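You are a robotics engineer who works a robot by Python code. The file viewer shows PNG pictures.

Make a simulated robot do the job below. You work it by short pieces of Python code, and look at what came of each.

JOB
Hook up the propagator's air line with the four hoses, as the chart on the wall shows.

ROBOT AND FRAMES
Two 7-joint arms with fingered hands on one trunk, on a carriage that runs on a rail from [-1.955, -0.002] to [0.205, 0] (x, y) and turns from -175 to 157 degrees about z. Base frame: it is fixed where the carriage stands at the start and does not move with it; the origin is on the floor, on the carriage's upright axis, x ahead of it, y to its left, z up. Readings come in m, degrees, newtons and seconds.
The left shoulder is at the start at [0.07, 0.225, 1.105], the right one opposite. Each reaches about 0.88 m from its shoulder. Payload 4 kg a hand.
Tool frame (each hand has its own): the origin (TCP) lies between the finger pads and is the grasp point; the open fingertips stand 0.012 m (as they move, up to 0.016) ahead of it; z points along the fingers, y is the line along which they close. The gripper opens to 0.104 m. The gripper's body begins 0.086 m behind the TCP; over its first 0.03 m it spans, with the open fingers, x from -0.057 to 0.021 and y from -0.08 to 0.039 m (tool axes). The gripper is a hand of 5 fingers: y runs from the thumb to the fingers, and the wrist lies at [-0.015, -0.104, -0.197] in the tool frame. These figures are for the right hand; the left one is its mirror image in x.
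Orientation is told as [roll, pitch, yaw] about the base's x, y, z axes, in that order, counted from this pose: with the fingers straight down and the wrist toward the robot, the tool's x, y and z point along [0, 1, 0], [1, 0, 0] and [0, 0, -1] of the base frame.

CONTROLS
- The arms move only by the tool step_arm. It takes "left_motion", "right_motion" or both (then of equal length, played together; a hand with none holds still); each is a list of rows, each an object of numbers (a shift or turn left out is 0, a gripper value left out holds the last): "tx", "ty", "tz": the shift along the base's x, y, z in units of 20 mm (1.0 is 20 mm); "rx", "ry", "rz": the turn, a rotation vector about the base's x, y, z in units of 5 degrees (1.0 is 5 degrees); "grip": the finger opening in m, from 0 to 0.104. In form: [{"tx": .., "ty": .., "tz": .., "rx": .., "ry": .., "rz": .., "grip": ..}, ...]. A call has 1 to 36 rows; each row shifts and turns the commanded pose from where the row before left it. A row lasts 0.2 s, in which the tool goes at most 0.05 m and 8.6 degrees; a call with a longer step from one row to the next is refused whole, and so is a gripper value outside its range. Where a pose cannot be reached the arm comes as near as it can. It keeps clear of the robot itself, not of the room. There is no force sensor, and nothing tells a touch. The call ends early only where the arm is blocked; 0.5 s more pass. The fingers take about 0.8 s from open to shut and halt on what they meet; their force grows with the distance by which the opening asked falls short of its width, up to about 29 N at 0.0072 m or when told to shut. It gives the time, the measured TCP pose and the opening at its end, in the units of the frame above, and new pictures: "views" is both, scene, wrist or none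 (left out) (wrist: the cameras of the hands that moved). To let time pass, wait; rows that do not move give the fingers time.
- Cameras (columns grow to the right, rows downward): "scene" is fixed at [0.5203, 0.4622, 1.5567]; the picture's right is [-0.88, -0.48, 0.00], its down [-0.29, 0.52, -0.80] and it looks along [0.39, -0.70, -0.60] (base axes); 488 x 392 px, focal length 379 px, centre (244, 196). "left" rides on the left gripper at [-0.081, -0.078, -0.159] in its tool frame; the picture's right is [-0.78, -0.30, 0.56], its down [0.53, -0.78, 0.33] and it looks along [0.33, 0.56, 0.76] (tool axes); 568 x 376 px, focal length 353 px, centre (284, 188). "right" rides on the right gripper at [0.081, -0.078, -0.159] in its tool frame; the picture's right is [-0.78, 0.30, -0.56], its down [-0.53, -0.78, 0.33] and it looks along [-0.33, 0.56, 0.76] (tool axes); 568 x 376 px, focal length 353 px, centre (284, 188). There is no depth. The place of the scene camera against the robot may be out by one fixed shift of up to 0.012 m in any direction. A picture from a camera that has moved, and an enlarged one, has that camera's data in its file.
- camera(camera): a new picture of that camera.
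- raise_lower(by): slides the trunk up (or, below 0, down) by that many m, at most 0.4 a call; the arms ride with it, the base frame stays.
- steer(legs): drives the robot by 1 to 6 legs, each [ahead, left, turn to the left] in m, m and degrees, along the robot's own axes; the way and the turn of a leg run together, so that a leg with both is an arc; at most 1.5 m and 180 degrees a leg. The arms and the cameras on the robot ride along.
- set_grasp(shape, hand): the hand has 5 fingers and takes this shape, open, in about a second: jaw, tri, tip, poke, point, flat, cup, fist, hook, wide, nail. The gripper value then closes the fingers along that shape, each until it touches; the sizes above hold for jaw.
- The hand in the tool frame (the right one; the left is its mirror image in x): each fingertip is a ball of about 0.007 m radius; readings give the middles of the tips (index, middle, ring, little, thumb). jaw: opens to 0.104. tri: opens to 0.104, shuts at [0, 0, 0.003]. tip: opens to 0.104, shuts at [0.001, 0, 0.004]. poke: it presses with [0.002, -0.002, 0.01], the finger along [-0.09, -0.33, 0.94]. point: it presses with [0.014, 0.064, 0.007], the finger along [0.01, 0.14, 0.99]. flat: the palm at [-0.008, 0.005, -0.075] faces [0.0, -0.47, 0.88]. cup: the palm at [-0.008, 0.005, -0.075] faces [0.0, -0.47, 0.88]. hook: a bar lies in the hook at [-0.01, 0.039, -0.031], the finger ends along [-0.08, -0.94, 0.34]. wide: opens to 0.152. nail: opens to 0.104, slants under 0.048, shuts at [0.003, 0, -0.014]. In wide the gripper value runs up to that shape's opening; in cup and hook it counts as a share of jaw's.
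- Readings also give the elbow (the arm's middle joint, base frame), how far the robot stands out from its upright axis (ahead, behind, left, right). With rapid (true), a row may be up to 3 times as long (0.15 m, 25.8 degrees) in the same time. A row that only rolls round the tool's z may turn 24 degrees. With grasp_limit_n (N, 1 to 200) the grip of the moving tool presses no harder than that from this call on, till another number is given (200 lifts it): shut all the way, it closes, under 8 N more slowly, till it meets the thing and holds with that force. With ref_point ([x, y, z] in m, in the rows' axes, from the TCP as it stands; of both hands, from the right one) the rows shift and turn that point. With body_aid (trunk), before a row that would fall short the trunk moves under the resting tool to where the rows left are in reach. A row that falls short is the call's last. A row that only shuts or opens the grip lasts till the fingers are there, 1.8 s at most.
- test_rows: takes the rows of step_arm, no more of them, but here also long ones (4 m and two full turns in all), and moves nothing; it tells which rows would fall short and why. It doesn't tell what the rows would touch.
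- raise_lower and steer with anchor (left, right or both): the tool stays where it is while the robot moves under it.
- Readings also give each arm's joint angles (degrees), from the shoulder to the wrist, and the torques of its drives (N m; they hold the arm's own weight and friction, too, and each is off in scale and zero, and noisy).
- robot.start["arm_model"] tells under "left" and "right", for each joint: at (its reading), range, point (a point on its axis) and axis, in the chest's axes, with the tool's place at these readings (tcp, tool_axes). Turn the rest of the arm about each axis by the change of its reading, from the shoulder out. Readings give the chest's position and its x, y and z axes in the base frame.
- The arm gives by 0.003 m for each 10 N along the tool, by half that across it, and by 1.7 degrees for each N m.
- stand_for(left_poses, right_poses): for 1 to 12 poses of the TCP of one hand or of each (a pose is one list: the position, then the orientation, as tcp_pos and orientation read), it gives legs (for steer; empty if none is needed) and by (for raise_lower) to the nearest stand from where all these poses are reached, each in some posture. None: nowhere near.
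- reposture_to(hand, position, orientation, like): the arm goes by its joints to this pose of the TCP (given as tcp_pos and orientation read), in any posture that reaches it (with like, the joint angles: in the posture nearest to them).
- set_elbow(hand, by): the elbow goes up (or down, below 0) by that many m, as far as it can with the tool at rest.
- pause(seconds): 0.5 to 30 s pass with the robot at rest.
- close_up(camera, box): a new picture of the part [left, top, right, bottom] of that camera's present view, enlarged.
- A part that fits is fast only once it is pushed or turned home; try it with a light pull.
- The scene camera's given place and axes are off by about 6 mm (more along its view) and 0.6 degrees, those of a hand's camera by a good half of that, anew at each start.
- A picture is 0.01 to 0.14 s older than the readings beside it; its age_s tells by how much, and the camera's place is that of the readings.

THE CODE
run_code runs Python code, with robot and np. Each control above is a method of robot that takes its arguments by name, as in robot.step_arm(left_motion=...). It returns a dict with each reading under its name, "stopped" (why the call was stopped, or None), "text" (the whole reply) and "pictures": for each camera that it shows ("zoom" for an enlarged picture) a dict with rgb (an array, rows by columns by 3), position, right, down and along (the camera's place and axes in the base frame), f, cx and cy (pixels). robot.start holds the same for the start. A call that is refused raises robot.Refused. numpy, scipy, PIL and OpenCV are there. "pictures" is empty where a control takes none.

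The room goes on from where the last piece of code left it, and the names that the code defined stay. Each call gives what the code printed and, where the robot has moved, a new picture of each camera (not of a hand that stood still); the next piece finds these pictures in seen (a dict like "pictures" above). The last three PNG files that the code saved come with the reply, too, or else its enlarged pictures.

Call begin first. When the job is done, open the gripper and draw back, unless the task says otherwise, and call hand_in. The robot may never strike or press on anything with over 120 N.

Request:
begin()

```text
The code runs in /workdir/runs/start0.
clock: 0.0
left_tcp_pos: [0.6408, -0.0141, 1.2519]
left_orientation: [0.0, 0.0, 0.0]
left_opening: 0.1034
left_shape: jaw
left_fingertips: [[-0.0058, 0.0573, 0.0033], [0.0111, 0.0583, 0.004], [0.0284, 0.0598, 0.0004], [0.0435, 0.0561, -0.0187], [0.0004, -0.0593, 0.0013]]
left_joint angles: [122.0, 1.2, -79.3, 47.0, -100.9, 94.3, -135.0]
left_joint torques: [19.04, 2.63, 5.08, -1.54, -0.52, -0.7, -0.02]
left_elbow: [0.3532, 0.2134, 1.29]
right_tcp_pos: [0.4454, -0.4608, 1.164]
right_orientation: [0.0, 0.0, 0.0]
right_opening: 0.1037
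right_shape: jaw
right_fingertips: [[0.0054, 0.0582, 0.003], [-0.0109, 0.0592, 0.0039], [-0.0282, 0.0595, -0.0001], [-0.0433, 0.0569, -0.0193], [-0.0004, -0.0589, 0.0024]]
right_joint angles: [17.3, 114.1, 8.1, 101.4, 110.4, -73.4, 14.3]
right_joint torques: [5.98, 12.6, 6.13, -2.4, -0.14, 0.75, -0.23]
right_elbow: [0.0458, -0.5345, 1.2458]
trunk travel left (down, up): [-0.6, 0.34]
robot x, y, heading: [0.0001, -0.0005, -0.1]
stands out: [0.717, 2.175, 0.287, 0.606]
chest position: [-0.0002, 0.0005, 1.1058]
chest axes: [[1.0, 0.0, 0.0], [0.0, 1.0, 0.0], [0.0, 0.0, 1.0]]
at 0 s; pictures: scene, right, left
```

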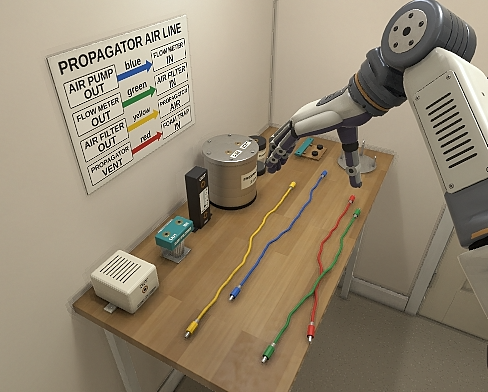

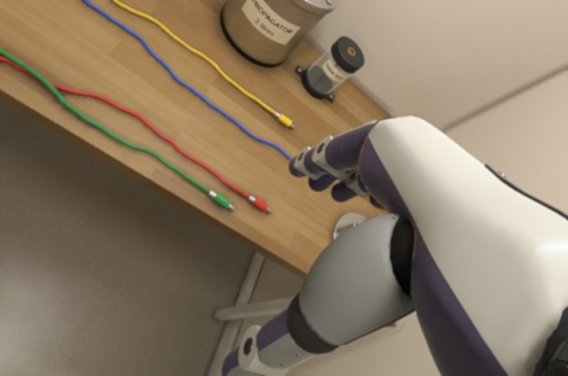

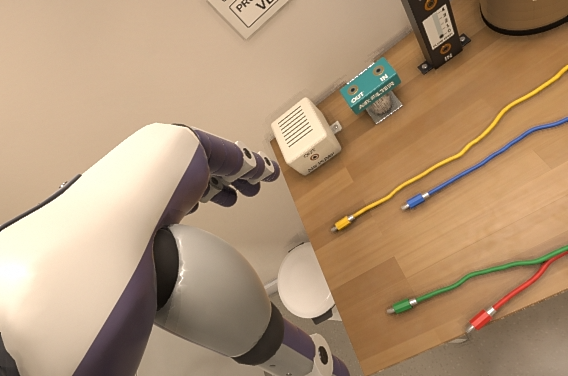

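```python
import json
from PIL import Image
print(robot.start.keys())
print(json.dumps(robot.start['arm_model'],default=str)[:3000])
for k,v in robot.start['pictures'].items():
    print(k,{a:b for a,b in v.items() if a!='rgb'})
def save(p,n):
    Image.fromarray(np.asarray(p['rgb']).astype(np.uint8)).save(n)
r=robot.close_up(camera='scene',box=[40,5,210,200]); save(r['pictures']['zoom'],'a.png'); print(r['text'])
r=robot.close_up(camera='scene',box=[80,190,230,330]); save(r['pictures']['zoom'],'b.png')
r=robot.close_up(camera='scene',box=[180,110,380,240]); save(r['pictures']['zoom'],'c.png')
print({a:b for a,b in r['pictures']['zoom'].items() if a!='rgb'}, r['pictures']['zoom']['rgb'].shape)
```

```text
dict_keys(['stopped', 'text', 'clock', 'left_tcp_pos', 'left_orientation', 'left_opening', 'left_shape', 'left_fingertips', 'left_joint angles', 'left_joint torques', 'left_elbow', 'right_tcp_pos', 'right_orientation', 'right_opening', 'right_shape', 'right_fingertips', 'right_joint angles', 'right_joint torques', 'right_elbow', 'trunk travel left (down, up)', 'robot x, y, heading', 'stands out', 'chest position', 'chest axes', 'pictures', 'arm_model'])
{"left": {"at": [122.05, 1.18, -79.34, 47.0, -100.86, 94.27, -135.05], "range": [[-66.0, 170.0], [-23.0, 147.0], [-147.0, 147.0], [2.0, 144.0], [-164.0, 164.0], [-115.0, 115.0], [-172.0, 172.0]], "point": [[0.07, 0.155, 0.0], [0.07, 0.225, 0.0], [0.1564, 0.2271, 0.0541], [0.3565, 0.2123, 0.1837], [0.4231, 0.1539, 0.2388], [0.5359, 0.0005, 0.3442], [0.569, 0.0005, 0.3003]], "axis": [[0.0, -1.0, 0.0], [-0.5307, 0.0, 0.8476], [-0.8474, -0.0205, -0.5306], [0.5247, -0.1849, -0.8309], [-0.5186, 0.7046, -0.4843], [0.5641, 0.7076, 0.4255], [-0.6021, -0.0001, 0.7984]], "slides": [false, false, false, false, false, false, false],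 "tcp": [0.6404, -0.0145, 0.147], "tool_axes": [[0.0001, 1.0, 0.0002], [1.0, -0.0001, 0.0003], [0.0003, 0.0002, -1.0]]}, "right": {"at": [17.27, 114.09, 8.09, 101.39, 110.38, -73.4, 14.31], "range": [[-66.0, 170.0], [-23.0, 147.0], [-147.0, 147.0], [2.0, 144.0], [-164.0, 164.0], [-115.0, 115.0], [-172.0, 172.0]], "point": [[0.07, -0.155, 0.0], [0.07, -0.225, 0.0], [0.0576, -0.3181, 0.0397], [0.0469, -0.5343, 0.1408], [0.1416, -0.5277, 0.1841], [0.3404, -0.4762, 0.2562], [0.3735, -0.4763, 0.2123]], "axis": [[0.0, -1.0, 0.0], [-0.9549, 0.0, -0.297], [-0.1212, -0.9129, 0.3897], [-0.4028, 0.4041, 0.8213], [0.9133, 0.2365, 0.3316], [0.1968, -0.969, 0.1493], [0.6027, -0.0006, -0.798]], "slides": [false, false, false, false, false, false, false], "tcp": [0.445, -0.4614, 0.0591], "tool_axes": [[0.0005, 1.0, -0.0003], [1.0, -0.0005, 0.0011], [0.0011, -0.0003, -1.0]]}}
scene {'position': array([0.5203, 0.4622, 1.5567]), 'right': array([-0.8763, -0.4818,  0.    ]), 'down': array([-0.2883,  0.5242, -0.8013]), 'along': array([ 0.3861, -0.7021, -0.5983]), 'f': 379.2, 'cx': 244.0, 'cy': 196.0, 'age_s': 0.041}
right {'position': array([ 0.3682, -0.3781,  1.3226]), 'right': array([ 0.294 , -0.7763,  0.5577]), 'down': array([-0.7769, -0.5339, -0.3338]), 'along': array([ 0.5569, -0.3351, -0.76  ]), 'f': 352.6, 'cx': 284.0, 'cy': 188.0, 'age_s': 0.032}
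left {'position': array([ 0.5616, -0.095 ,  1.4105]), 'right': array([-0.2961, -0.7755, -0.5575]), 'down': array([-0.776 ,  0.5357, -0.3331]), 'along': array([ 0.5569,  0.334 , -0.7604]), 'f': 352.6, 'cx': 284.0, 'cy': 188.0, 'age_s': 0.023}
2.01 times; it has an f, cx and cy of its own
{'position': array([0.5203, 0.4622, 1.5567]), 'right': array([-0.8763, -0.4818,  0.    ]), 'down': array([-0.2883,  0.5242, -0.8013]), 'along': array([ 0.3861, -0.7021, -0.5983]), 'f': 925.3, 'cx': 156.2, 'cy': 247.2, 'age_s': 0.041} (392, 488, 3)
at 0 s; pictures: a.png, b.png, c.png
```

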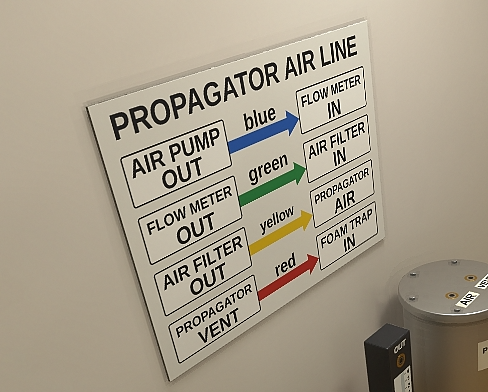

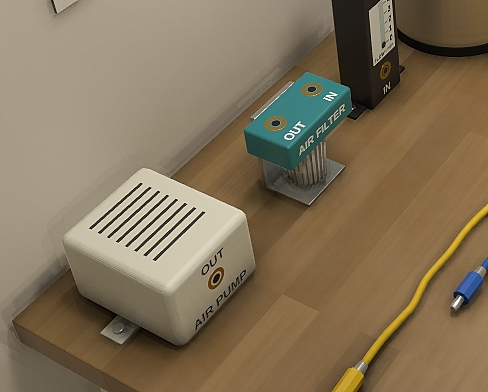

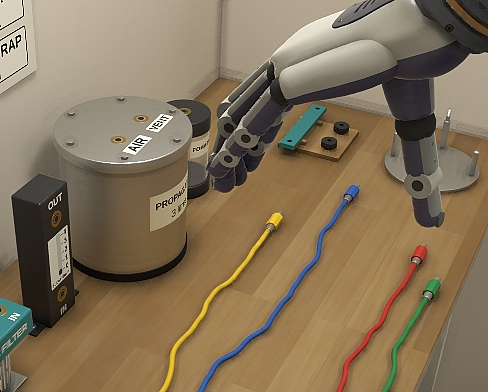

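```python
def zoom(cam,box,n):
    r=robot.close_up(camera=cam,box=box); p=r['pictures']['zoom']; save(p,n); return p
L1=zoom('left',[250,0,500,180],'a.png')
L2=zoom('left',[320,180,520,350],'b.png')
R1=zoom('right',[190,0,400,230],'c.png')
for p in (L1,L2,R1): print({a:b for a,b in p.items() if a!='rgb'},p['rgb'].shape)
```

```text
{'position': array([ 0.5616, -0.095 ,  1.4105]), 'right': array([-0.2961, -0.7755, -0.5575]), 'down': array([-0.776 ,  0.5357, -0.3331]), 'along': array([ 0.5569,  0.334 , -0.7604]), 'f': 736.5, 'cx': 93.9, 'cy': 392.7, 'age_s': 0.023} (376, 568, 3)
{'position': array([ 0.5616, -0.095 ,  1.4105]), 'right': array([-0.2961, -0.7755, -0.5575]), 'down': array([-0.776 ,  0.5357, -0.3331]), 'along': array([ 0.5569,  0.334 , -0.7604]), 'f': 779.9, 'cx': -16.8, 'cy': 17.7, 'age_s': 0.023} (376, 568, 3)
{'position': array([ 0.3682, -0.3781,  1.3226]), 'right': array([ 0.294 , -0.7763,  0.5577]), 'down': array([-0.7769, -0.5339, -0.3338]), 'along': array([ 0.5569, -0.3351, -0.76  ]), 'f': 576.4, 'cx': 266.0, 'cy': 307.3, 'age_s': 0.032} (376, 568, 3)
at 0 s; pictures: a.png, b.png, c.png
```

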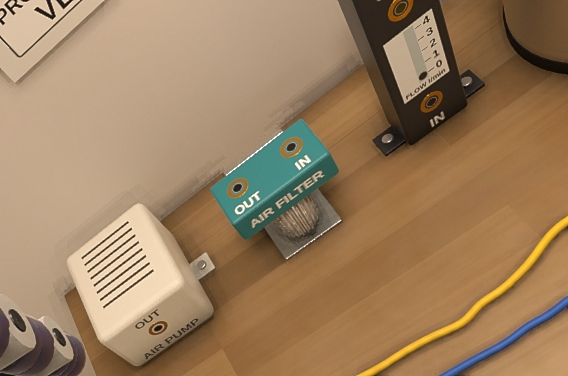

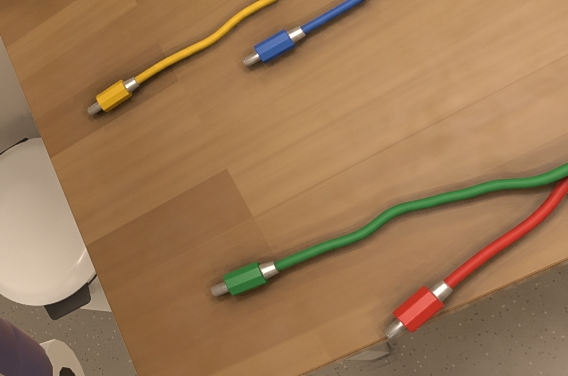

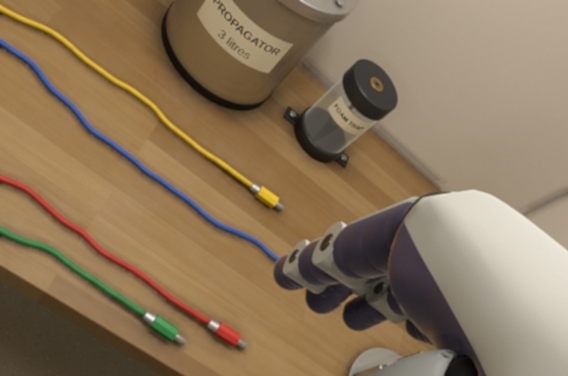

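```python
def ray(p,u,v):
    d=np.array(p['along'])+np.array(p['right'])*(u-p['cx'])/p['f']+np.array(p['down'])*(v-p['cy'])/p['f']
    return np.array(p['position']),d/np.linalg.norm(d)
def tri(*rs):
    A=np.zeros((3,3));b=np.zeros(3)
    for o,d in rs:
        M=np.eye(3)-np.outer(d,d);A+=M;b+=M@o
    x=np.linalg.solve(A,b)
    return x,[round(float(np.linalg.norm(np.cross(x-o,d))),4) for o,d in rs]
def onz(p,u,v,z):
    o,d=ray(p,u,v);return o+d*(z-o[2])/d[2]
def proj(p,X):
    d=np.array(X)-p['position'];z=d@p['along']
    return np.array([p['cx']+p['f']*(d@p['right'])/z,p['cy']+p['f']*(d@p['down'])/z])
np.set_printoptions(precision=4,suppress=True,linewidth=150)
S1=robot.close_up(camera='scene',box=[80,190,230,330])['pictures']['zoom']
S2=robot.close_up(camera='scene',box=[180,110,380,240])['pictures']['zoom']
S3=zoom('scene',[170,260,340,380],'a.png')
print('pump',tri(ray(S1,215,277),ray(L1,158,328)))
print('fout',tri(ray(S1,275,123),ray(L1,237,188)))
print('fin',tri(ray(S1,311,90),ray(L1,291,147)))
print('mIN',tri(ray(S1,385,70),ray(L1,431,102)))
print('mOUT',tri(ray(S2,56,218),ray(L1,400,8)))
print('yR',tri(ray(S2,275,220),ray(R1,267,197)))
print('rR',tri(ray(S2,420,252),ray(R1,227,335)))
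print('gR',tri(ray(S2,432,287),ray(R1,166,329)))
```

```text
pump (array([1.0016, 0.0642, 0.8463]), [0.005, 0.005])
fout (array([ 1.0401, -0.0724,  0.8956]), [0.003, 0.003])
fin (array([ 1.0427, -0.1293,  0.8922]), [0.0022, 0.0022])
mIN (array([ 1.0409, -0.2478,  0.8318]), [0.0023, 0.0023])
mOUT (array([ 1.0419, -0.2483,  0.9445]), [0.0016, 0.0016])
yR (array([ 0.8871, -0.5502,  0.8108]), [0.0007, 0.0007])
rR (array([ 0.6857, -0.5736,  0.8093]), [0.0021, 0.0021])
gR (array([ 0.6518, -0.5091,  0.8088]), [0.0017, 0.0017])
at 0 s; pictures: a.png
```

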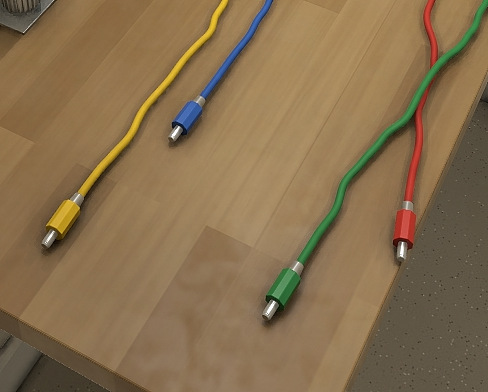

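```python
import time
for sh in ['tip','tri']:
    r=robot.set_grasp(shape=sh,hand='left')
    print(sh,r['left_fingertips'],r['left_opening'])
    for g in [0.04,0.016]:
        r=robot.step_arm(left_motion=[{'grip':g}],views='wrist')
        print(g,r['left_fingertips'],r['left_opening'])
    save(r['pictures']['left'],sh+'.png')
print(r['text'])
```

```text
tip [[-0.0011, 0.0583, 0.0037], [0.0088, -0.0037, -0.0424], [0.0253, -0.0078, -0.0508], [0.0355, -0.0096, -0.0559], [0.0004, -0.0593, 0.0013]] 0.1032
0.04 [[-0.0002, 0.0249, 0.0037], [0.0087, -0.0045, -0.0472], [0.0247, -0.0069, -0.055], [0.0368, -0.009, -0.0618], [0.0001, -0.0283, 0.003]] 0.0395
0.016 [[-0.0002, 0.011, 0.0033], [0.0095, -0.0044, -0.0479], [0.0243, -0.0067, -0.0558], [0.0368, -0.008, -0.0624], [-0.0007, -0.0117, 0.0019]] 0.0143
tri [[-0.0077, 0.057, 0.003], [0.0083, 0.0545, 0.003], [0.0253, -0.0072, -0.0556], [0.0368, -0.008, -0.0624], [0.0004, -0.0577, 0.0021]] 0.0999
0.04 [[-0.0094, 0.0246, 0.004], [0.0087, 0.0241, 0.0042], [0.0254, -0.0068, -0.0569], [0.0367, -0.0079, -0.0632], [-0.0012, -0.0209, 0.0023]] 0.0353
0.016 [[-0.0078, 0.0134, 0.0021], [0.0093, 0.0126, 0.0021], [0.0251, -0.0069, -0.056], [0.0367, -0.0079, -0.0617], [0.0002, -0.012, 0.0009]] 0.0165
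clock: 7.8
left_tcp_pos: [0.6408, -0.0141, 1.2519]
left_orientation: [0.0, 0.0, 0.0]
left_opening: 0.0165
left_shape: tri
left_fingertips: [[-0.0078, 0.0134, 0.0021], [0.0093, 0.0126, 0.0021], [0.0251, -0.0069, -0.056], [0.0367, -0.0079, -0.0617], [0.0002, -0.012, 0.0009]]
left_joint angles: [122.0, 1.2, -79.3, 47.0, -100.9, 94.3, -135.1]
left_joint torques: [18.96, 2.4, 4.93, -1.49, -0.5, -0.67, -0.01]
left_elbow: [0.3577, 0.2138, 1.2882]
right_tcp_pos: [0.4454, -0.4608, 1.164]
right_orientation: [0.0, 0.0, 0.0]
right_opening: 0.1037
right_shape: jaw
right_fingertips: [[0.0054, 0.0582, 0.003], [-0.0109, 0.0592, 0.0039], [-0.0282, 0.0595, -0.0001], [-0.0433, 0.0569, -0.0193], [-0.0004, -0.0589, 0.0024]]
right_joint angles: [17.3, 114.1, 8.1, 101.4, 110.4, -73.4, 14.3]
right_joint torques: [5.85, 12.48, 6.18, -2.44, -0.17, 0.71, -0.23]
right_elbow: [0.0458, -0.5345, 1.2458]
left joints allow a turn about the tool's z of: [30.0, -30.0]
trunk travel left (down, up): [-0.6, 0.34]
robot x, y, heading: [0.0001, -0.0005, -0.1]
stands out: [0.695, 2.175, 0.287, 0.606]
chest position: [-0.0002, 0.0005, 1.1058]
chest axes: [[1.0, 0.0, 0.0], [0.0, 1.0, 0.0], [0.0, 0.0, 1.0]]
at 8 s; pictures: scene, left, tip.png, tri.png
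```

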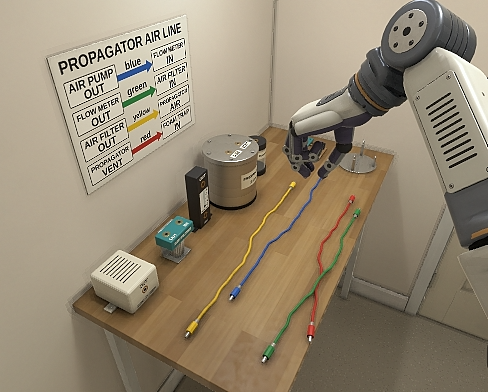

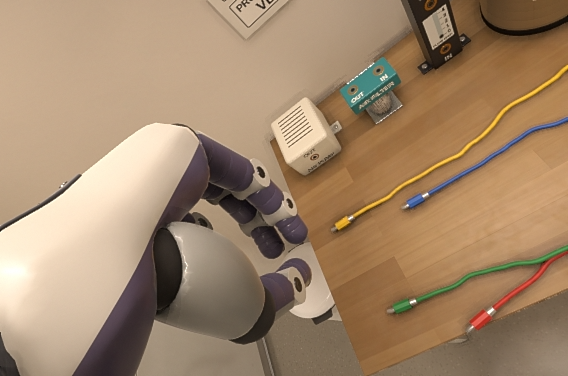

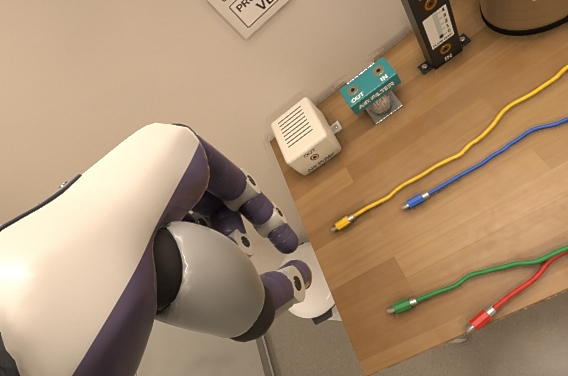

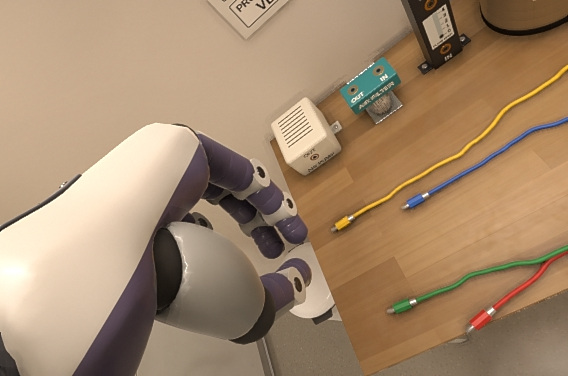

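```python
from scipy.spatial.transform import Rotation as Rot
from scipy.optimize import least_squares
import cv2, pickle
R0=np.array([[0,1,0],[1,0,0],[0,0,-1.]]).T
def o2R(o): return Rot.from_euler('xyz',o,degrees=True).as_matrix()@R0
def R2o(R): return Rot.from_matrix(R@R0.T).as_euler('xyz',degrees=True)
def rv(v): return Rot.from_rotvec(np.radians(v)).as_matrix()
def unit(v): v=np.array(v,float); return v/np.linalg.norm(v)
ST=dict(r)
def upd(r):
    for k,v in r.items():
        if k not in('pictures',): ST[k]=v
    if r.get('stopped'): print('STOPPED:',r['stopped'])
    return r
def pose(h): return np.array(ST[h+'_tcp_pos']),o2R(ST[h+'_orientation'])
def mkrows(p0,Ra,p1,Rb,v=0.03,w=6,n=None):
    d=np.array(p1)-p0; a=np.degrees(Rot.from_matrix(Rb@Ra.T).as_rotvec())
    if n is None: n=max(1,int(np.ceil(max(np.linalg.norm(d)/v,np.linalg.norm(a)/w))))
    return [dict(tx=d[0]/n/0.02,ty=d[1]/n/0.02,tz=d[2]/n/0.02,rx=a[0]/n/5,ry=a[1]/n/5,rz=a[2]/n/5) for i in range(n)]
def play(h,rows,**kw):
    rows=[{k:float(v) for k,v in x.items()} for x in rows]
    for i in range(0,len(rows),36):
        r=upd(robot.step_arm(**{h+'_motion':rows[i:i+36]},**kw))
        if r.get('stopped'): break
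    return r
def goto(h,p=None,R=None,v=0.03,w=6,quiet=False,**kw):
    p0,Ra=pose(h)
    if p is None:p=p0
    if R is None:R=Ra
    r=play(h,mkrows(p0,Ra,p,R,v,w),**kw)
    p1,Rb=pose(h)
    if not quiet: print(h,'at',p1,ST[h+'_orientation'],'err mm',np.round((p1-p)*1000,1),'deg',round(np.degrees(Rot.from_matrix(Rb@R.T).magnitude()),2),'q',ST[h+'_joint angles'])
    return r
def shift(h,d,v=0.01,**kw):
    p0,Ra=pose(h); r=play(h,mkrows(p0,Ra,p0+np.array(d),Ra,v),**kw); return r
def grip(h,g,**kw):
    r=upd(robot.step_arm(**{h+'_motion':[{'grip':float(g)}]},**kw)); print('opening',ST[h+'_opening'],ST[h+'_fingertips']); return r
AM=robot.start['arm_model']
def fk(h,q,allp=False):
    m=AM[h];R=np.eye(3);t=np.zeros(3);pts=[]
    for i in range(7):
        a=unit(m['axis'][i]);c=np.array(m['point'][i])
        pts.append(R@c+t)
        Ri=Rot.from_rotvec(a*np.radians(q[i]-m['at'][i])).as_matrix()
        t=R@(c-Ri@c)+t;R=R@Ri
    p=R@np.array(m['tcp'])+t;Rt=R@np.array(m['tool_axes']).T
    return (p,Rt,np.array(pts)) if allp else (p,Rt)
def chest(): return np.array(ST['chest position']),np.array(ST['chest axes']).T
def ik(h,p,R,q0,ch=None,reg=0.0002):
    cp,cR=ch if ch is not None else chest()
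    pl=cR.T@(np.array(p)-cp);Rl=cR.T@R
    rg=np.array(AM[h]['range']);lo=rg[:,0]+3;hi=rg[:,1]-3
    q0=np.clip(np.array(q0,float),lo+.01,hi-.01)
    def f(q):
        a,b=fk(h,q);return np.r_[(a-pl),0.2*Rot.from_matrix(b@Rl.T).as_rotvec(),reg*np.radians(q-q0)]
    s=least_squares(f,q0,bounds=(lo,hi),x_scale=50,max_nfev=60)
    return s.x,np.linalg.norm(s.fun[:6])
CAM={'left':(np.array([-0.081,-0.078,-0.159]),None),'right':(np.array([0.081,-0.078,-0.159]),None)}
for h in CAM:
    p=robot.start['pictures'][h];tp=np.array(robot.start[h+'_tcp_pos']);R=o2R(robot.start[h+'_orientation'])
    CAM[h]=(R.T@(p['position']-tp),R.T@np.array([p['right'],p['down'],p['along']]).T)
    print(h,CAM[h])
for h in CAM: print(fk(h,ST[h+'_joint angles'],True))
print(robot.stand_for(left_poses=[[1.02,-0.25,0.83,0,0,90]]) )
```

```text
left (array([-0.0809, -0.0792, -0.1586]), array([[-0.7755,  0.5357,  0.334 ],
       [-0.2961, -0.776 ,  0.5569],
       [ 0.5575,  0.3331,  0.7604]]))
right (array([ 0.0827, -0.0772, -0.1586]), array([[-0.7763, -0.5339, -0.3351],
       [ 0.294 , -0.7769,  0.5569],
       [-0.5577,  0.3338,  0.76  ]]))
(array([ 0.6405, -0.0142,  0.1467]), array([[ 0.0003,  1.    , -0.0004],
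       [ 1.    , -0.0003,  0.0006],
       [ 0.0006, -0.0004, -1.    ]]), array([[0.07  , 0.155 , 0.    ],
       [0.07  , 0.225 , 0.    ],
       [0.1564, 0.2271, 0.054 ],
       [0.3567, 0.2124, 0.1835],
       [0.4233, 0.1541, 0.2386],
       [0.5362, 0.0007, 0.344 ],
       [0.5692, 0.0007, 0.3   ]]))
(array([ 0.4449, -0.4613,  0.0594]), array([[ 0.0001,  1.    ,  0.0016],
       [ 1.    , -0.0001, -0.0003],
       [-0.0003,  0.0016, -1.    ]]), array([[ 0.07  , -0.155 ,  0.    ],
       [ 0.07  , -0.225 ,  0.    ],
       [ 0.0576, -0.3181,  0.0397],
       [ 0.0468, -0.5343,  0.1408],
       [ 0.1415, -0.5276,  0.1842],
       [ 0.3402, -0.4761,  0.2564],
       [ 0.3734, -0.4762,  0.2125]]))
{'stopped': None, 'text': 'legs: None\nby: None', 'legs': None, 'by': None, 'pictures': {}}
at 8 s; pictures: scene
```

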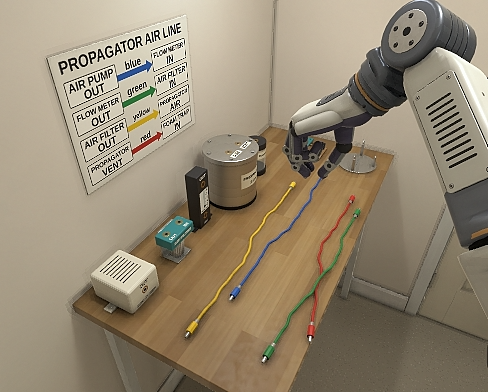

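```python
r=upd(robot.steer(legs=[[0.2,0,0]]))
print(r['text'])
```

```text
clock: 9.8
left_tcp_pos: [0.8413, -0.0147, 1.2512]
left_orientation: [0.0, 0.1, -0.1]
left_opening: 0.0165
left_shape: tri
left_fingertips: [[-0.0085, 0.0153, 0.0042], [0.0087, 0.0151, 0.0039], [0.0242, -0.007, -0.0547], [0.0371, -0.008, -0.0612], [-0.0002, -0.0156, 0.0033]]
left_joint angles: [122.0, 1.2, -79.4, 47.0, -100.9, 94.3, -135.1]
left_joint torques: [19.19, 2.36, 5.25, -1.74, -0.43, -0.63, -0.08]
left_elbow: [0.5551, 0.2118, 1.2895]
right_tcp_pos: [0.6454, -0.462, 1.1634]
right_orientation: [0.0, 0.1, -0.1]
right_opening: 0.1037
right_shape: jaw
right_fingertips: [[0.0054, 0.0582, 0.003], [-0.0109, 0.0592, 0.0039], [-0.0282, 0.0595, -0.0001], [-0.0433, 0.0569, -0.0193], [-0.0004, -0.0589, 0.0024]]
right_joint angles: [17.3, 114.1, 8.1, 101.4, 110.4, -73.4, 14.3]
right_joint torques: [5.81, 12.69, 6.55, -2.54, -0.04, 0.68, -0.24]
right_elbow: [0.2446, -0.5348, 1.2492]
trunk travel left (down, up): [-0.6, 0.34]
robot x, y, heading: [0.1992, -0.0004, -0.1]
stands out: [0.696, 2.375, 0.287, 0.606]
chest position: [0.2009, -0.0, 1.1045]
chest axes: [[1.0, -0.0013, -0.0013], [0.0013, 1.0, 0.0], [0.0013, 0.0, 1.0]]
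at 10 s; pictures: scene, right, left
```

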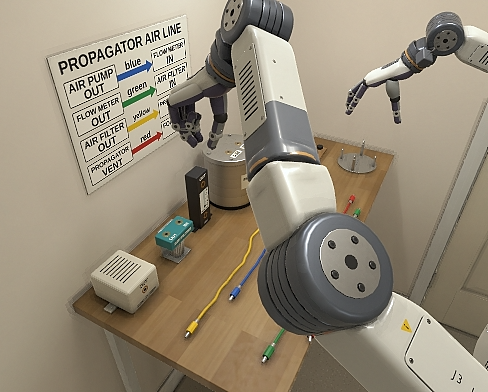

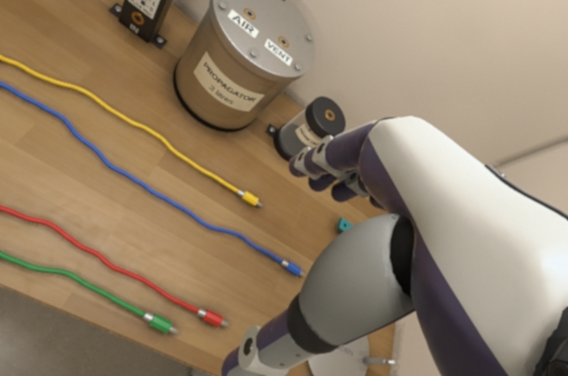

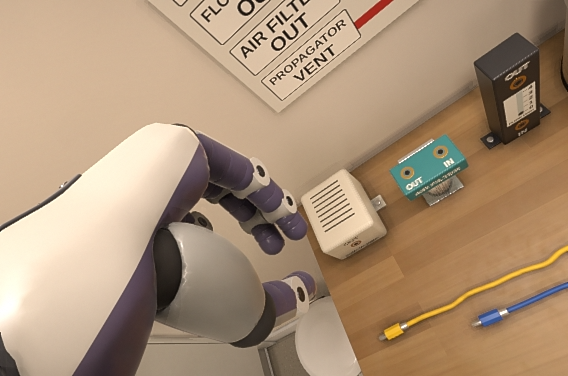

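```python
WH={'left':(568,376),'right':(568,376),'scene':(488,392)}
def basecam(h):
    if h=='scene': return robot.start['pictures']['scene']
    p,R=pose(h);c,Rc=CAM[h];M=R@Rc
    return dict(position=p+R@c,right=M[:,0],down=M[:,1],along=M[:,2],f=352.6,cx=284.,cy=188.)
def zat(h,uv,z=6,n=None):
    W,H=WH[h];w=W/z/2;hh=H/z/2
    u=np.clip(uv[0],w,W-w);v=np.clip(uv[1],hh,H-hh)
    r=robot.close_up(camera=h,box=[float(u-w),float(v-hh),float(u+w),float(v+hh)])
    p=dict(r['pictures']['zoom']);p['cam']=h
    if h!='scene': p['tp'],p['tR']=pose(h)
    if n: save(p,n)
    return p
def zon(h,X,z=6,n=None): return zat(h,proj(basecam(h),X),z,n)
def sheet(ps,n,cols=2):
    ims=[np.asarray(p['rgb'] if isinstance(p,dict) else p).astype(np.uint8) for p in ps]
    H=max(i.shape[0] for i in ims);W=max(i.shape[1] for i in ims)
    rows=(len(ims)+cols-1)//cols;o=np.zeros((rows*H,cols*W,3),np.uint8)
    for k,i in enumerate(ims): o[k//cols*H:k//cols*H+i.shape[0],k%cols*W:k%cols*W+i.shape[1]]=i
    Image.fromarray(o).save(n)
a=[zat('left',(425,165),5),zat('left',(518,100),4),zat('left',(350,230),4),zat('left',(395,332))]
b=[zat('right',(265,35),4),zat('right',(320,120),5),zat('right',(250,198)),zat('right',(185,320),4)]
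sheet(a,'a.png');sheet(b,'b.png')
print(a[0]['f'],a[3]['f'],a[3]['position'],basecam('left')['position'],a[3]['along'],basecam('left')['along'])
```

```text
1763.0 2117.1 [ 0.7623 -0.0958  1.4093] [ 0.7622 -0.0955  1.4099] [ 0.5556  0.3339 -0.7615] [ 0.5562  0.333  -0.7614]
at 10 s; pictures: a.png, b.png
```

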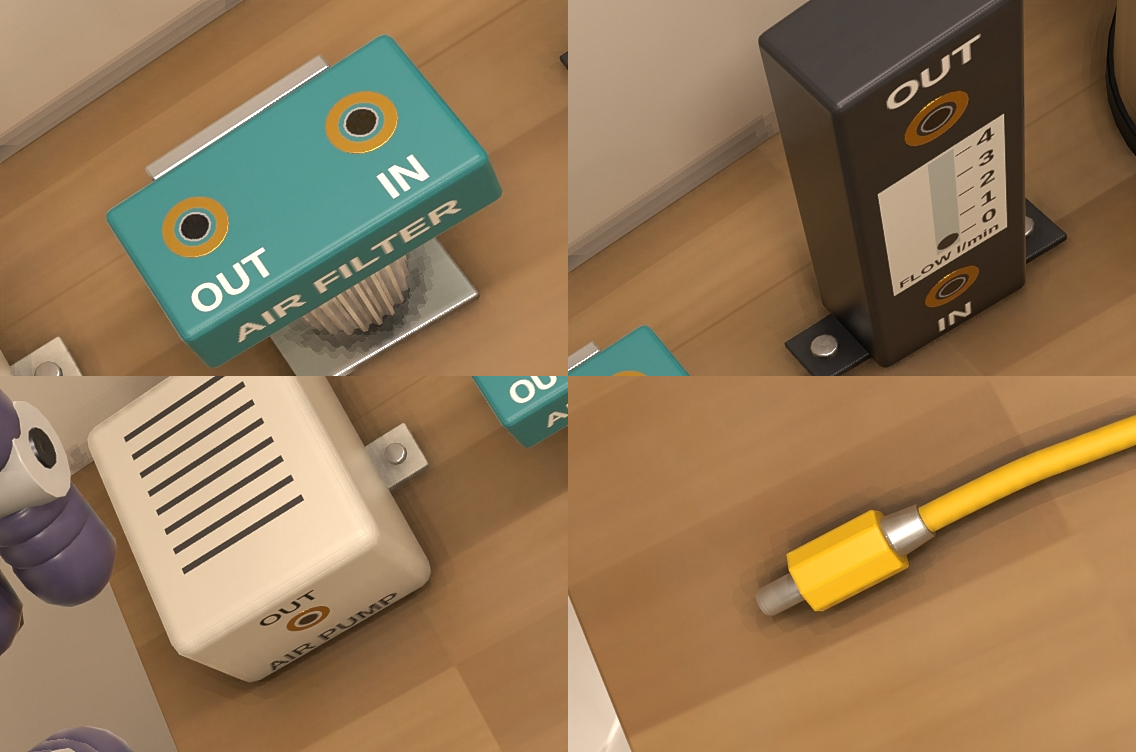

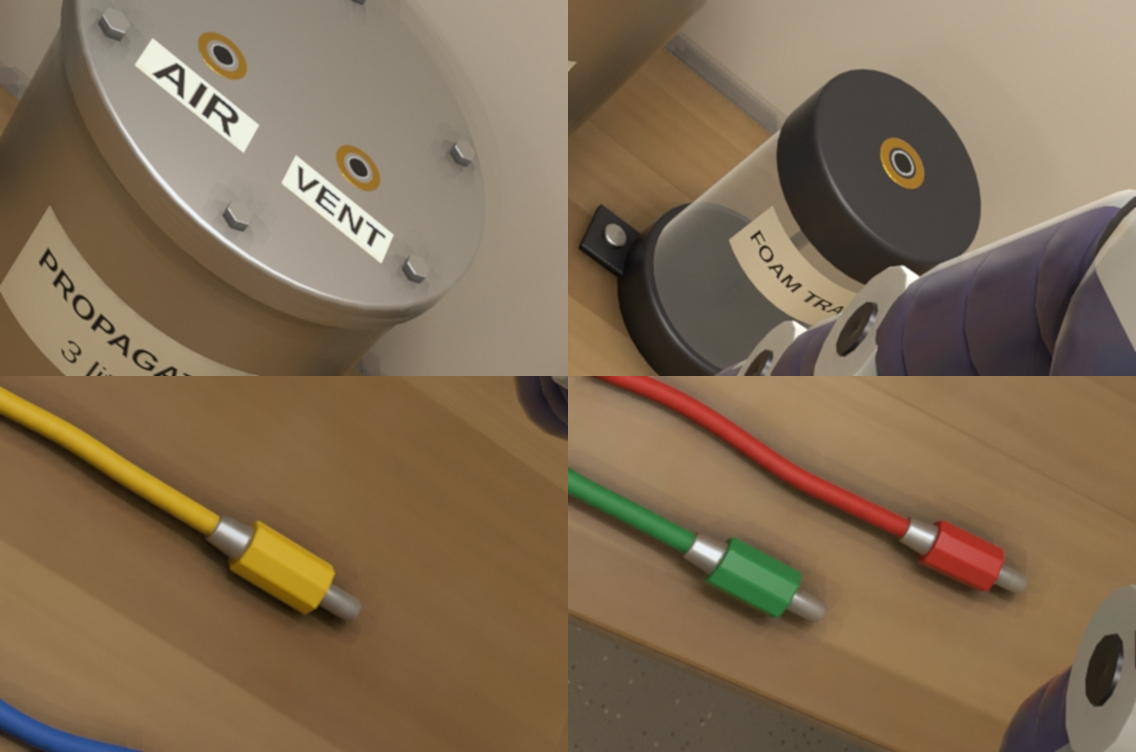

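```python
print(tri(ray(a[0],195,227),ray(L1,237,188),ray(S1,275,123)))
print(tri(ray(a[0],361,122),ray(L1,291,147),ray(S1,311,90)))
print(tri(ray(a[1],936-568,118),ray(L1,400,8),ray(S2,56,218)))
print(tri(ray(a[1],951-568,287),ray(L1,431,102),ray(S1,385,70)))
print(tri(ray(a[2],308,618-376),ray(L1,158,328),ray(S1,215,277)))
print('air',tri(ray(b[0],223,55),ray(S2,118,140)))
print('vent',tri(ray(b[0],358,167),ray(S2,141,119)))
print('trap',tri(ray(b[1],902-568,163),ray(R1,377,84),ray(S2,186,110)))
S=robot.start['pictures']['scene']
for uv in [(72,305),(394,153),(280,391),(271,125),(330,290),(356,160),(311,148)]: print(uv,onz(S,*uv,0.80))
for n,uv in dict(yL=(192,328),bL=(235,292),gL=(268,353),rL=(311,332),yR=(293,185),bR=(324,173),rR=(352,198),gR=(357,212)).items(): print(n,onz(S,*uv,0.81))
```

```text
(array([ 1.0337, -0.0721,  0.8978]), [0.0073, 0.0003, 0.0071])
(array([ 1.0359, -0.1284,  0.8949]), [0.0073, 0.001, 0.0065])
(array([ 1.0345, -0.2467,  0.9474]), [0.0074, 0.0015, 0.0061])
(array([ 1.0329, -0.2456,  0.8365]), [0.0076, 0.0009, 0.0068])
(array([0.9953, 0.0638, 0.8488]), [0.0074, 0.0016, 0.009])
air (array([ 1.0358, -0.3775,  0.9862]), [0.0009, 0.0009])
vent (array([ 1.0392, -0.4401,  0.9847]), [0.0015, 0.0015])
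trap (array([ 1.0482, -0.5854,  0.9288]), [0.0019, 0.0041, 0.0032])
(72, 305) [1.1602 0.1582 0.8   ]
(394, 153) [ 0.6279 -0.9576  0.8   ]
(280, 391) [0.6361 0.104  0.8   ]
(271, 125) [ 1.1579 -0.9466  0.8   ]
(330, 290) [ 0.6303 -0.1848  0.8   ]
(356, 160) [ 0.7444 -0.8334  0.8   ]
(311, 148) [ 0.9281 -0.8378  0.8   ]
yL [0.8658 0.0761 0.81  ]
bL [ 0.8315 -0.0578  0.81  ]
gL [0.6899 0.0483 0.81  ]
rL [ 0.6281 -0.043   0.81  ]
yR [ 0.8855 -0.5501  0.81  ]
bR [ 0.8174 -0.6728  0.81  ]
rR [ 0.6876 -0.5745  0.81  ]
gR [ 0.6536 -0.5107  0.81  ]
at 10 s; pictures: none, as the robot has not moved
```

```python
def skew(a): return np.array([[0,-a[2],a[1]],[a[2],0,-a[0]],[-a[1],a[0],0]])
KM={}
for h in AM:
    m=AM[h];ax=np.array([unit(x) for x in m['axis']])
    u,_,vt=np.linalg.svd(np.array(m['tool_axes']).T)
    KM[h]=dict(ax=ax,pt=np.array(m['point']),K=[skew(x) for x in ax],K2=[skew(x)@skew(x) for x in ax],at=np.array(m['at']),tcp=np.array(m['tcp']),TR=u@vt,rg=np.array(m['range']))
I3=np.eye(3)
def fkj(h,q):
    m=KM[h];R=I3;t=np.zeros(3);P=np.zeros((7,3));A=np.zeros((7,3));dq=np.radians(np.array(q)-m['at'])
    for i in range(7):
        c=m['pt'][i];P[i]=R@c+t;A[i]=R@m['ax'][i]
        Ri=I3+np.sin(dq[i])*m['K'][i]+(1-np.cos(dq[i]))*m['K2'][i]
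        t=R@(c-Ri@c)+t;R=R@Ri
    p=R@m['tcp']+t
    return p,R@m['TR'],P,A
def logR(R):
    c=np.clip((np.trace(R)-1)/2,-1,1);a=np.arccos(c);v=np.array([R[2,1]-R[1,2],R[0,2]-R[2,0],R[1,0]-R[0,1]])
    s=np.linalg.norm(v)
    return v*a/s if s>1e-6 else (v/2 if c>0 else Rot.from_matrix(R).as_rotvec())
def ik(h,p,R,q0,ch=None,it=60,center=0.0):
    cp,cR=ch if ch is not None else chest()
    pl=cR.T@(np.array(p)-cp);Rl=cR.T@R;rg=KM[h]['rg'];lo=rg[:,0]+2;hi=rg[:,1]-2;mid=rg.mean(1);hw=(rg[:,1]-rg[:,0])/2
    q=np.clip(np.array(q0,float),lo,hi)
    for k in range(it):
        a,b,P,A=fkj(h,q);e=np.r_[pl-a,0.25*logR(Rl@b.T)];n=np.linalg.norm(e)
        if n<2e-5 and (center==0 or k>25): break
        J=np.r_[np.cross(A,a-P).T,0.25*A.T]
        Ji=J.T@np.linalg.inv(J@J.T+(1e-5+0.02*n*n)*np.eye(6))
        d=Ji@e
        if center and k<20: d=d+(np.eye(7)-Ji@J)@(-center*((q-mid)/hw)**5)
        mx=np.abs(d).max()
        if mx>0.4:d*=0.4/mx
        q=np.clip(q+np.degrees(d),lo,hi)
    return q,n
def mkchest(x,hd,z): return np.array([x,0,z]),rv([0,0,hd])
BOX={'table':([0.63,-0.96,0.74],[1.17,0.16,0.802]),'wall':([1.16,-2,0],[2,2,3]),'wall2':([-2,-2,0],[2,-0.96,3]),
'pump':([1.0,0.005,0.8],[1.12,0.125,0.89]),'filter':([1.012,-0.15,0.8],[1.07,-0.05,0.897]),'meter':([1.037,-0.272,0.8],[1.08,-0.222,0.975]),
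'misc':([0.67,-0.92,0.8],[0.99,-0.76,0.90])}
CYL={'prop':([1.05,-0.41],0.088,0.987),'trap':([1.048,-0.585],0.036,0.93)}
def sdist(P):
    out={}
    for n,(lo,hi) in BOX.items():
        d=np.maximum(np.array(lo)-P,P-np.array(hi));out[n]=np.linalg.norm(np.maximum(d,0),axis=1)+np.minimum(d.max(1),0)
    for n,(c,r_,zt) in CYL.items():
        d=np.c_[np.linalg.norm(P[:,:2]-c,axis=1)-r_,P[:,2]-zt];out[n]=np.linalg.norm(np.maximum(d,0),axis=1)+np.minimum(d.max(1),0)
    return out
# right-hand spheres (x,y,z,r) without the fingertips
HS=np.array([[0.011,0.04,-0.03,.011],[-0.009,0.04,-0.03,.011],[0.012,0.048,-0.06,.012],[-0.008,0.048,-0.06,.012],[-0.028,0.03,-0.045,.013],[-0.045,0.025,-0.05,.013],
[0,-0.038,-0.03,.013],[0,-0.05,-0.06,.02],[0.002,0.02,-0.095,.022],[-0.036,0.02,-0.095,.022],[-0.005,-0.05,-0.1,.028],[-0.03,-0.03,-0.11,.028],[-0.015,-0.05,-0.135,.04],[-0.015,-0.075,-0.16,.045],[0.081,-0.085,-0.165,.03],[-0.015,-0.104,-0.197,.058]])
HN=['i1','m1','i2','m2','ring','little','t1','t2','kn1','kn2','thenar','palm','base','neck','cam','wrist']
def spheres(h,q,ch):
    cp,cR=ch;p,R,P,A=fkj(h,q);hs=HS.copy()
    if h=='left':hs[:,0]*=-1
    pts=[p+hs[:,:3]@R.T];rr=list(hs[:,3]);nm=list(HN)
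    for t in np.linspace(0,1,6): pts.append((P[1]*(1-t)+P[3]*t)[None]);rr.append(.07);nm.append('upper')
    for t in np.linspace(0.15,.85,5): pts.append((P[3]*(1-t)+P[5]*t)[None]);rr.append(.06);nm.append('fore')
    return np.concatenate(pts)@cR.T+cp,np.array(rr),nm
def clear(h,q,ch=None,sl=slice(None)):
    ch=ch if ch is not None else chest()
    P,rr,nm=spheres(h,q,ch);P=P[sl];rr=rr[sl];nm=nm[sl];best=(9,)
    for n,d in sdist(P).items():
        k=np.argmin(d-rr)
        if d[k]-rr[k]<best[0]:best=(round(float(d[k]-rr[k]),3),n,nm[k])
    return best
def margin(h,q):
    rg=KM[h]['rg'];return float(np.minimum(q-rg[:,0],rg[:,1]-q).min())
rng=np.random.default_rng(0)
def iks(h,p,R,ch=None,n=12):
    ch=ch if ch is not None else chest();rg=KM[h]['rg'];out=[]
    for i in range(n):
        q,e=ik(h,p,R,rng.uniform(rg[:,0]*.8,rg[:,1]*.8),ch,center=0.3)
        if e<5e-4 and not any(np.abs(q-o).max()<15 for o in out): out.append(q)
    return sorted(out,key=lambda q:-margin(h,q))
def elbow(h,q,ch=None):
    cp,cR=ch if ch is not None else chest();return cR@fkj(h,q)[2][3]+cp
def graspR(h,s,rad,th):
    # s stem direction, rad: unit direction (perp. to s) from the plug towards the hand, th angle between stem and fingers
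    s=unit(s);rad=unit(np.array(rad)-s*(s@np.array(rad)));t=np.radians(th)
    z=np.cos(t)*s-np.sin(t)*rad;ix=np.sin(t)*s+np.cos(t)*rad
    x=ix if h=='right' else -ix
    return np.array([x,np.cross(z,x),z]).T
t0=time.time()
def show(h,p,R,ch,n=12):
    for q in iks(h,p,R,ch,n): print('   ',np.round(q),'m',round(margin(h,q)),'elb',np.round(elbow(h,q,ch),2),clear(h,q,ch),clear(h,q,ch,slice(12,None)))
for hd in (0,30,50):
    ch=mkchest(0.2,hd,1.15)
    print(hd,'pick bL');show('right',[0.83,-0.06,0.812],graspR('right',[0,1,0],[0,0,1],70),ch)
    print(hd,'pump');show('right',[0.985,0.064,0.846],graspR('right',[1,0,0],[0,-.6,1],70),ch)
    print(hd,'filter');show('right',[1.04,-0.1,0.915],graspR('right',[0,0,-1],[-1,-.4,0],70),ch)
print(time.time()-t0)
```

```text
0 pick bL
    [ 45.  26. -51.  92.  33. -64.  56.] m 49 elb [ 0.5  -0.36  0.94] (0.024, 'table', 'm1') (0.092, 'table', 'base')
    [  84.   32. -109.   92. -134.   40.  -88.] m 30 elb [ 0.56 -0.39  1.11] (0.024, 'table', 'm1') (0.092, 'table', 'base')
    [ 30.   6. -21.  92.  18. -75.  31.] m 29 elb [ 0.45 -0.26  0.86] (0.024, 'table', 'm1') (0.073, 'table', 'fore')
    [  67.   34.  -84.   92. -137.   50. -104.] m 27 elb [ 0.54 -0.4   1.04] (0.024, 'table', 'm1') (0.092, 'table', 'base')
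    [  47.   27.  -54.   92. -145.   63. -122.] m 19 elb [ 0.5  -0.37  0.95] (0.024, 'table', 'm1') (0.092, 'table', 'base')
0 pump
0 filter
    [ 76.   9. -83.  12. -18.  56.   8.] m 10 elb [ 0.6  -0.26  1.07] (0.013, 'filter', 'i1') (0.056, 'meter', 'base')
    [ 72.   7. -45.  12. -58.  58.  11.] m 10 elb [ 0.6  -0.26  1.06] (0.013, 'filter', 'i1') (0.056, 'meter', 'base')
    [ 80.  -1. 124.  12. 138.  66.   1.] m 10 elb [ 0.6  -0.23  1.08] (0.013, 'filter', 'i1') (0.056, 'meter', 'base')
    [ 71.   5. -11.  12. -92.  62.  12.] m 10 elb [ 0.6  -0.25  1.06] (0.013, 'filter', 'i1') (0.056, 'meter', 'base')
30 pick bL
    [ 45.  79. -69. 115.  33. -47.  95.] m 29 elb [ 0.59 -0.41  1.1 ] (0.024, 'table', 'm1') (0.092, 'table', 'base')
    [ 63.  80. -90. 115.  32. -45. 100.] m 29 elb [ 0.6  -0.41  1.11] (0.024, 'table', 'm1') (0.092, 'table', 'base')
    [  78.   79. -106.  115.   32.  -43.  103.] m 29 elb [ 0.61 -0.41  1.13] (0.024, 'table', 'm1') (0.092, 'table', 'base')
    [  12.   72.  -31.  115. -145.   53.  -97.] m 19 elb [ 0.57 -0.42  1.04] (0.024, 'table', 'm1') (0.092, 'table', 'base')
    [  62.   80.  -89.  115. -148.   45.  -81.] m 16 elb [ 0.6  -0.41  1.11] (0.024, 'table', 'm1') (0.092, 'table', 'base')
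    [-58. 114.  18. 115.  21. -34. 131.] m 8 elb [ 0.64 -0.36  1.21] (0.024, 'table', 'm1') (0.092, 'table', 'base')
    [102. -15. 134. 115. 146.  61.  89.] m 8 elb [0.62 0.07 1.21] (0.024, 'table', 'm1') (0.092, 'table', 'base')
    [ 95. -21. 126. 115. -33. -66. -82.] m 2 elb [0.6  0.09 1.17] (0.024, 'table', 'm1') (0.092, 'table', 'base')
30 pump
    [  84.   38.  -97.   64. -107.   76.  -19.] m 39 elb [ 0.71 -0.19  1.12] (0.004, 'pump', 'i1') (0.074, 'pump', 'base')
    [  71.   37.  -71.   64. -124.   86.  -24.] m 29 elb [ 0.7  -0.19  1.06] (0.004, 'pump', 'i1') (0.074, 'pump', 'base')
    [ 69.  36. -68.  64.  54. -88. 155.] m 17 elb [ 0.7  -0.19  1.06] (0.004, 'pump', 'i1') (0.074, 'pump', 'base')
    [ 77.  38. -84.  64.  64. -81. 159.] m 13 elb [ 0.71 -0.19  1.09] (0.004, 'pump', 'i1') (0.074, 'pump', 'base')
    [ 56. -11.  35.  64. 135.  92. -77.] m 12 elb [0.59 0.03 0.97] (0.004, 'pump', 'i1') (0.074, 'pump', 'base')
    [ 57. -12.  39.  64. -48. -90. 102.] m 11 elb [0.59 0.04 0.98] (0.004, 'pump', 'i1') (0.074, 'pump', 'base')
30 filter
    [ 47.  70. -57.  68. -20.  34.  14.] m 66 elb [ 0.62 -0.38  1.07] (0.013, 'filter', 'i1') (0.056, 'meter', 'base')
    [ 34.  65. -34.  68. -40.  38.  25.] m 66 elb [ 0.61 -0.37  1.03] (0.013, 'filter', 'i1') (0.056, 'meter', 'base')
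    [ 26.  55. -10.  68. -64.  47.  35.] m 66 elb [ 0.6  -0.35  0.98] (0.013, 'filter', 'i1') (0.056, 'meter', 'base')
    [  79.   72. -103.   68.   12.   34.   -6.] m 44 elb [ 0.64 -0.37  1.12] (0.013, 'filter', 'i1') (0.056, 'meter', 'base')
    [ 98.  17. 132.  68. 131.  91. -26.] m 15 elb [ 0.71 -0.1   1.18] (0.013, 'filter', 'i1') (0.056, 'meter', 'base')
    [ 100.   67. -137.   68. -143.  -38.  159.] m 10 elb [ 0.65 -0.35  1.16] (0.013, 'filter', 'i1') (0.056, 'meter', 'base')
50 pick bL
    [ -41.   40.   41.  123. -142.   61. -125.] m 21 elb [ 0.49 -0.36  0.95] (0.024, 'table', 'm1') (0.092, 'table', 'base')
    [-20.  21.  47. 123.  33. -77.  31.] m 21 elb [ 0.46 -0.25  0.85] (0.024, 'table', 'm1') (0.066, 'table', 'fore')
    [-32. 128. -43. 123. 151.  39.  21.] m 13 elb [ 0.71 -0.18  1.31] (0.024, 'table', 'm1') (0.092, 'table', 'base')
    [ -40.  134.  -42.  123.  -33.  -43. -148.] m 13 elb [ 0.71 -0.13  1.31] (0.024, 'table', 'm1') (0.092, 'table', 'base')
    [  87.  113. -120.  123. -153.   37.  -78.] m 11 elb [ 0.59 -0.39  1.15] (0.024, 'table', 'm1') (0.092, 'table', 'base')
    [  67.  110. -106.  123. -160.   34.  -65.] m 4 elb [ 0.61 -0.37  1.18] (0.024, 'table', 'm1') (0.092, 'table', 'base')
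50 pump
    [  75.   72.  -87.   84. -111.   78.  -13.] m 37 elb [ 0.74 -0.21  1.12] (0.004, 'pump', 'i1') (0.074, 'pump', 'base')
    [  41.   66.  -39.   84. -126.   90.  -20.] m 25 elb [ 0.72 -0.2   1.05] (0.004, 'pump', 'i1') (0.074, 'pump', 'base')
    [ 47.   4.  48.  84. -41. -99.  93.] m 16 elb [0.61 0.08 0.93] (0.004, 'pump', 'i1') (0.058, 'table', 'upper')
    [ 80.  -8.  93.  84. -80. -67.  75.] m 15 elb [0.61 0.18 1.09] (0.004, 'pump', 'i1') (0.074, 'pump', 'base')
    [-54. 127.  11.  84. -79.  47. -11.] m 12 elb [ 0.74 -0.12  1.26] (0.004, 'pump', 'i1') (0.074, 'pump', 'base')
    [  35.   18.   29.   84.  -16. -109.  111.] m 6 elb [ 0.63 -0.01  0.9 ] (0.004, 'pump', 'i1') (0.026, 'table', 'upper')
50 filter
    [ 60. 101. -97.  76.  32.  41. -21.] m 46 elb [ 0.65 -0.34  1.17] (0.013, 'filter', 'i1') (0.056, 'meter', 'base')
    [ 36. 101. -80.  76.  42.  43. -27.] m 46 elb [ 0.66 -0.33  1.19] (0.013, 'filter', 'i1') (0.056, 'meter', 'base')
    [-11. 106. -50.  76.  64.  53. -37.] m 41 elb [ 0.69 -0.28  1.23] (0.013, 'filter', 'i1') (0.056, 'meter', 'base')
    [-29.  58.  43.  76. -53.  48.  31.] m 37 elb [ 0.6  -0.33  0.99] (0.013, 'filter', 'i1') (0.056, 'meter', 'base')
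    [  84.  102. -114.   76.   20.   38.  -14.] m 33 elb [ 0.64 -0.35  1.15] (0.013, 'filter', 'i1') (0.056, 'meter', 'base')
    [118.  51. 133.  76. -72. -87. 141.] m 14 elb [ 0.75 -0.12  1.23] (0.013, 'filter', 'i1') (0.056, 'meter', 'base')
    [  33.   29.   77.   76.   50. -102. -151.] m 13 elb [ 0.66 -0.09  0.91] (0.013, 'filter', 'i1') (0.038, 'table', 'upper')
0.5723624229431152
at 10 s; pictures: none, as the robot has not moved
```

```python
def jpath(h,q1,q0=None,ch=None,n=20):
    ch=ch if ch is not None else chest()
    q0=np.array(ST[h+'_joint angles'] if q0 is None else q0);best=(9,);P=[]
    for t in np.linspace(0,1,n):
        q=q0+(np.array(q1)-q0)*t;c=clear(h,q,ch);P.append(ch[1]@fkj(h,q)[0]+ch[0])
        if c[0]<best[0]:best=c
    P=np.array(P);return best,P.min(0),P.max(0)
for p in ([0.65,0.15,1.15],[0.7,0.05,1.15]):
  for q in iks('left',p,o2R([0,0,0]),n=20): print(np.round(q),round(margin('left',q)),np.round(elbow('left',q),2),jpath('left',q))
print()
for q in iks('right',[0.7,-0.4,1.15],o2R([0,0,0]),n=20): print(np.round(q),round(margin('right',q)),np.round(elbow('right',q),2),jpath('right',q))
```

```text
[125.  47. -83. 119.  92. -96.  72.] 19 [0.47 0.46 1.25] ((0.258, 'wall', 'm2'), array([ 0.65  , -0.1719,  1.15  ]), array([0.8418, 0.15  , 1.5395]))
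[ 119.   46.  -76.  119.  -90.  100. -108.] 15 [0.49 0.46 1.23] ((0.258, 'wall', 'm2'), array([ 0.65  , -0.0147,  1.15  ]), array([0.8418, 0.15  , 1.25  ]))
[-24. 137.  61. 119. 105. -73.  68.] 10 [0.39 0.44 1.34] ((0.215, 'wall', 'i2'), array([ 0.65  , -0.0351,  1.15  ]), array([0.8952, 0.6359, 1.4026]))
[ 126.   29.  -89.  105.  -91.   91. -104.] 24 [0.52 0.37 1.29] ((0.258, 'wall', 'm2'), array([ 0.7   , -0.0147,  1.15  ]), array([0.8418, 0.05  , 1.25  ]))
[123.  29. -85. 105.  87. -94.  76.] 21 [0.53 0.37 1.27] ((0.258, 'wall', 'm2'), array([ 0.7   , -0.2063,  1.15  ]), array([0.8418, 0.05  , 1.5149]))

[-14. 112.  41. 102. 101. -75.  26.] 35 [ 0.32 -0.54  1.24] ((0.283, 'prop', 'm1'), array([ 0.6453, -0.4618,  1.15  ]), array([ 0.7   , -0.4   ,  1.1633]))
[119.  74. -81. 102.  88. -92.  28.] 23 [ 0.37 -0.55  1.16] ((0.273, 'prop', 'm1'), array([ 0.6261, -0.5015,  1.0979]), array([ 0.7   , -0.4   ,  1.1633]))
[ 113.   73.  -73.  102.  -93.   94. -152.] 20 [ 0.37 -0.55  1.15] ((0.283, 'prop', 'm1'), array([ 0.6453, -0.611 ,  1.15  ]), array([ 0.7266, -0.2912,  1.4313]))
[  95.   70.  -51.  102.   82. -101.   27.] 14 [ 0.4  -0.54  1.13] ((0.278, 'prop', 'i1'), array([ 0.6286, -0.4982,  1.1068]), array([ 0.7   , -0.4   ,  1.1633]))
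at 10 s; pictures: none, as the robot has not moved
```

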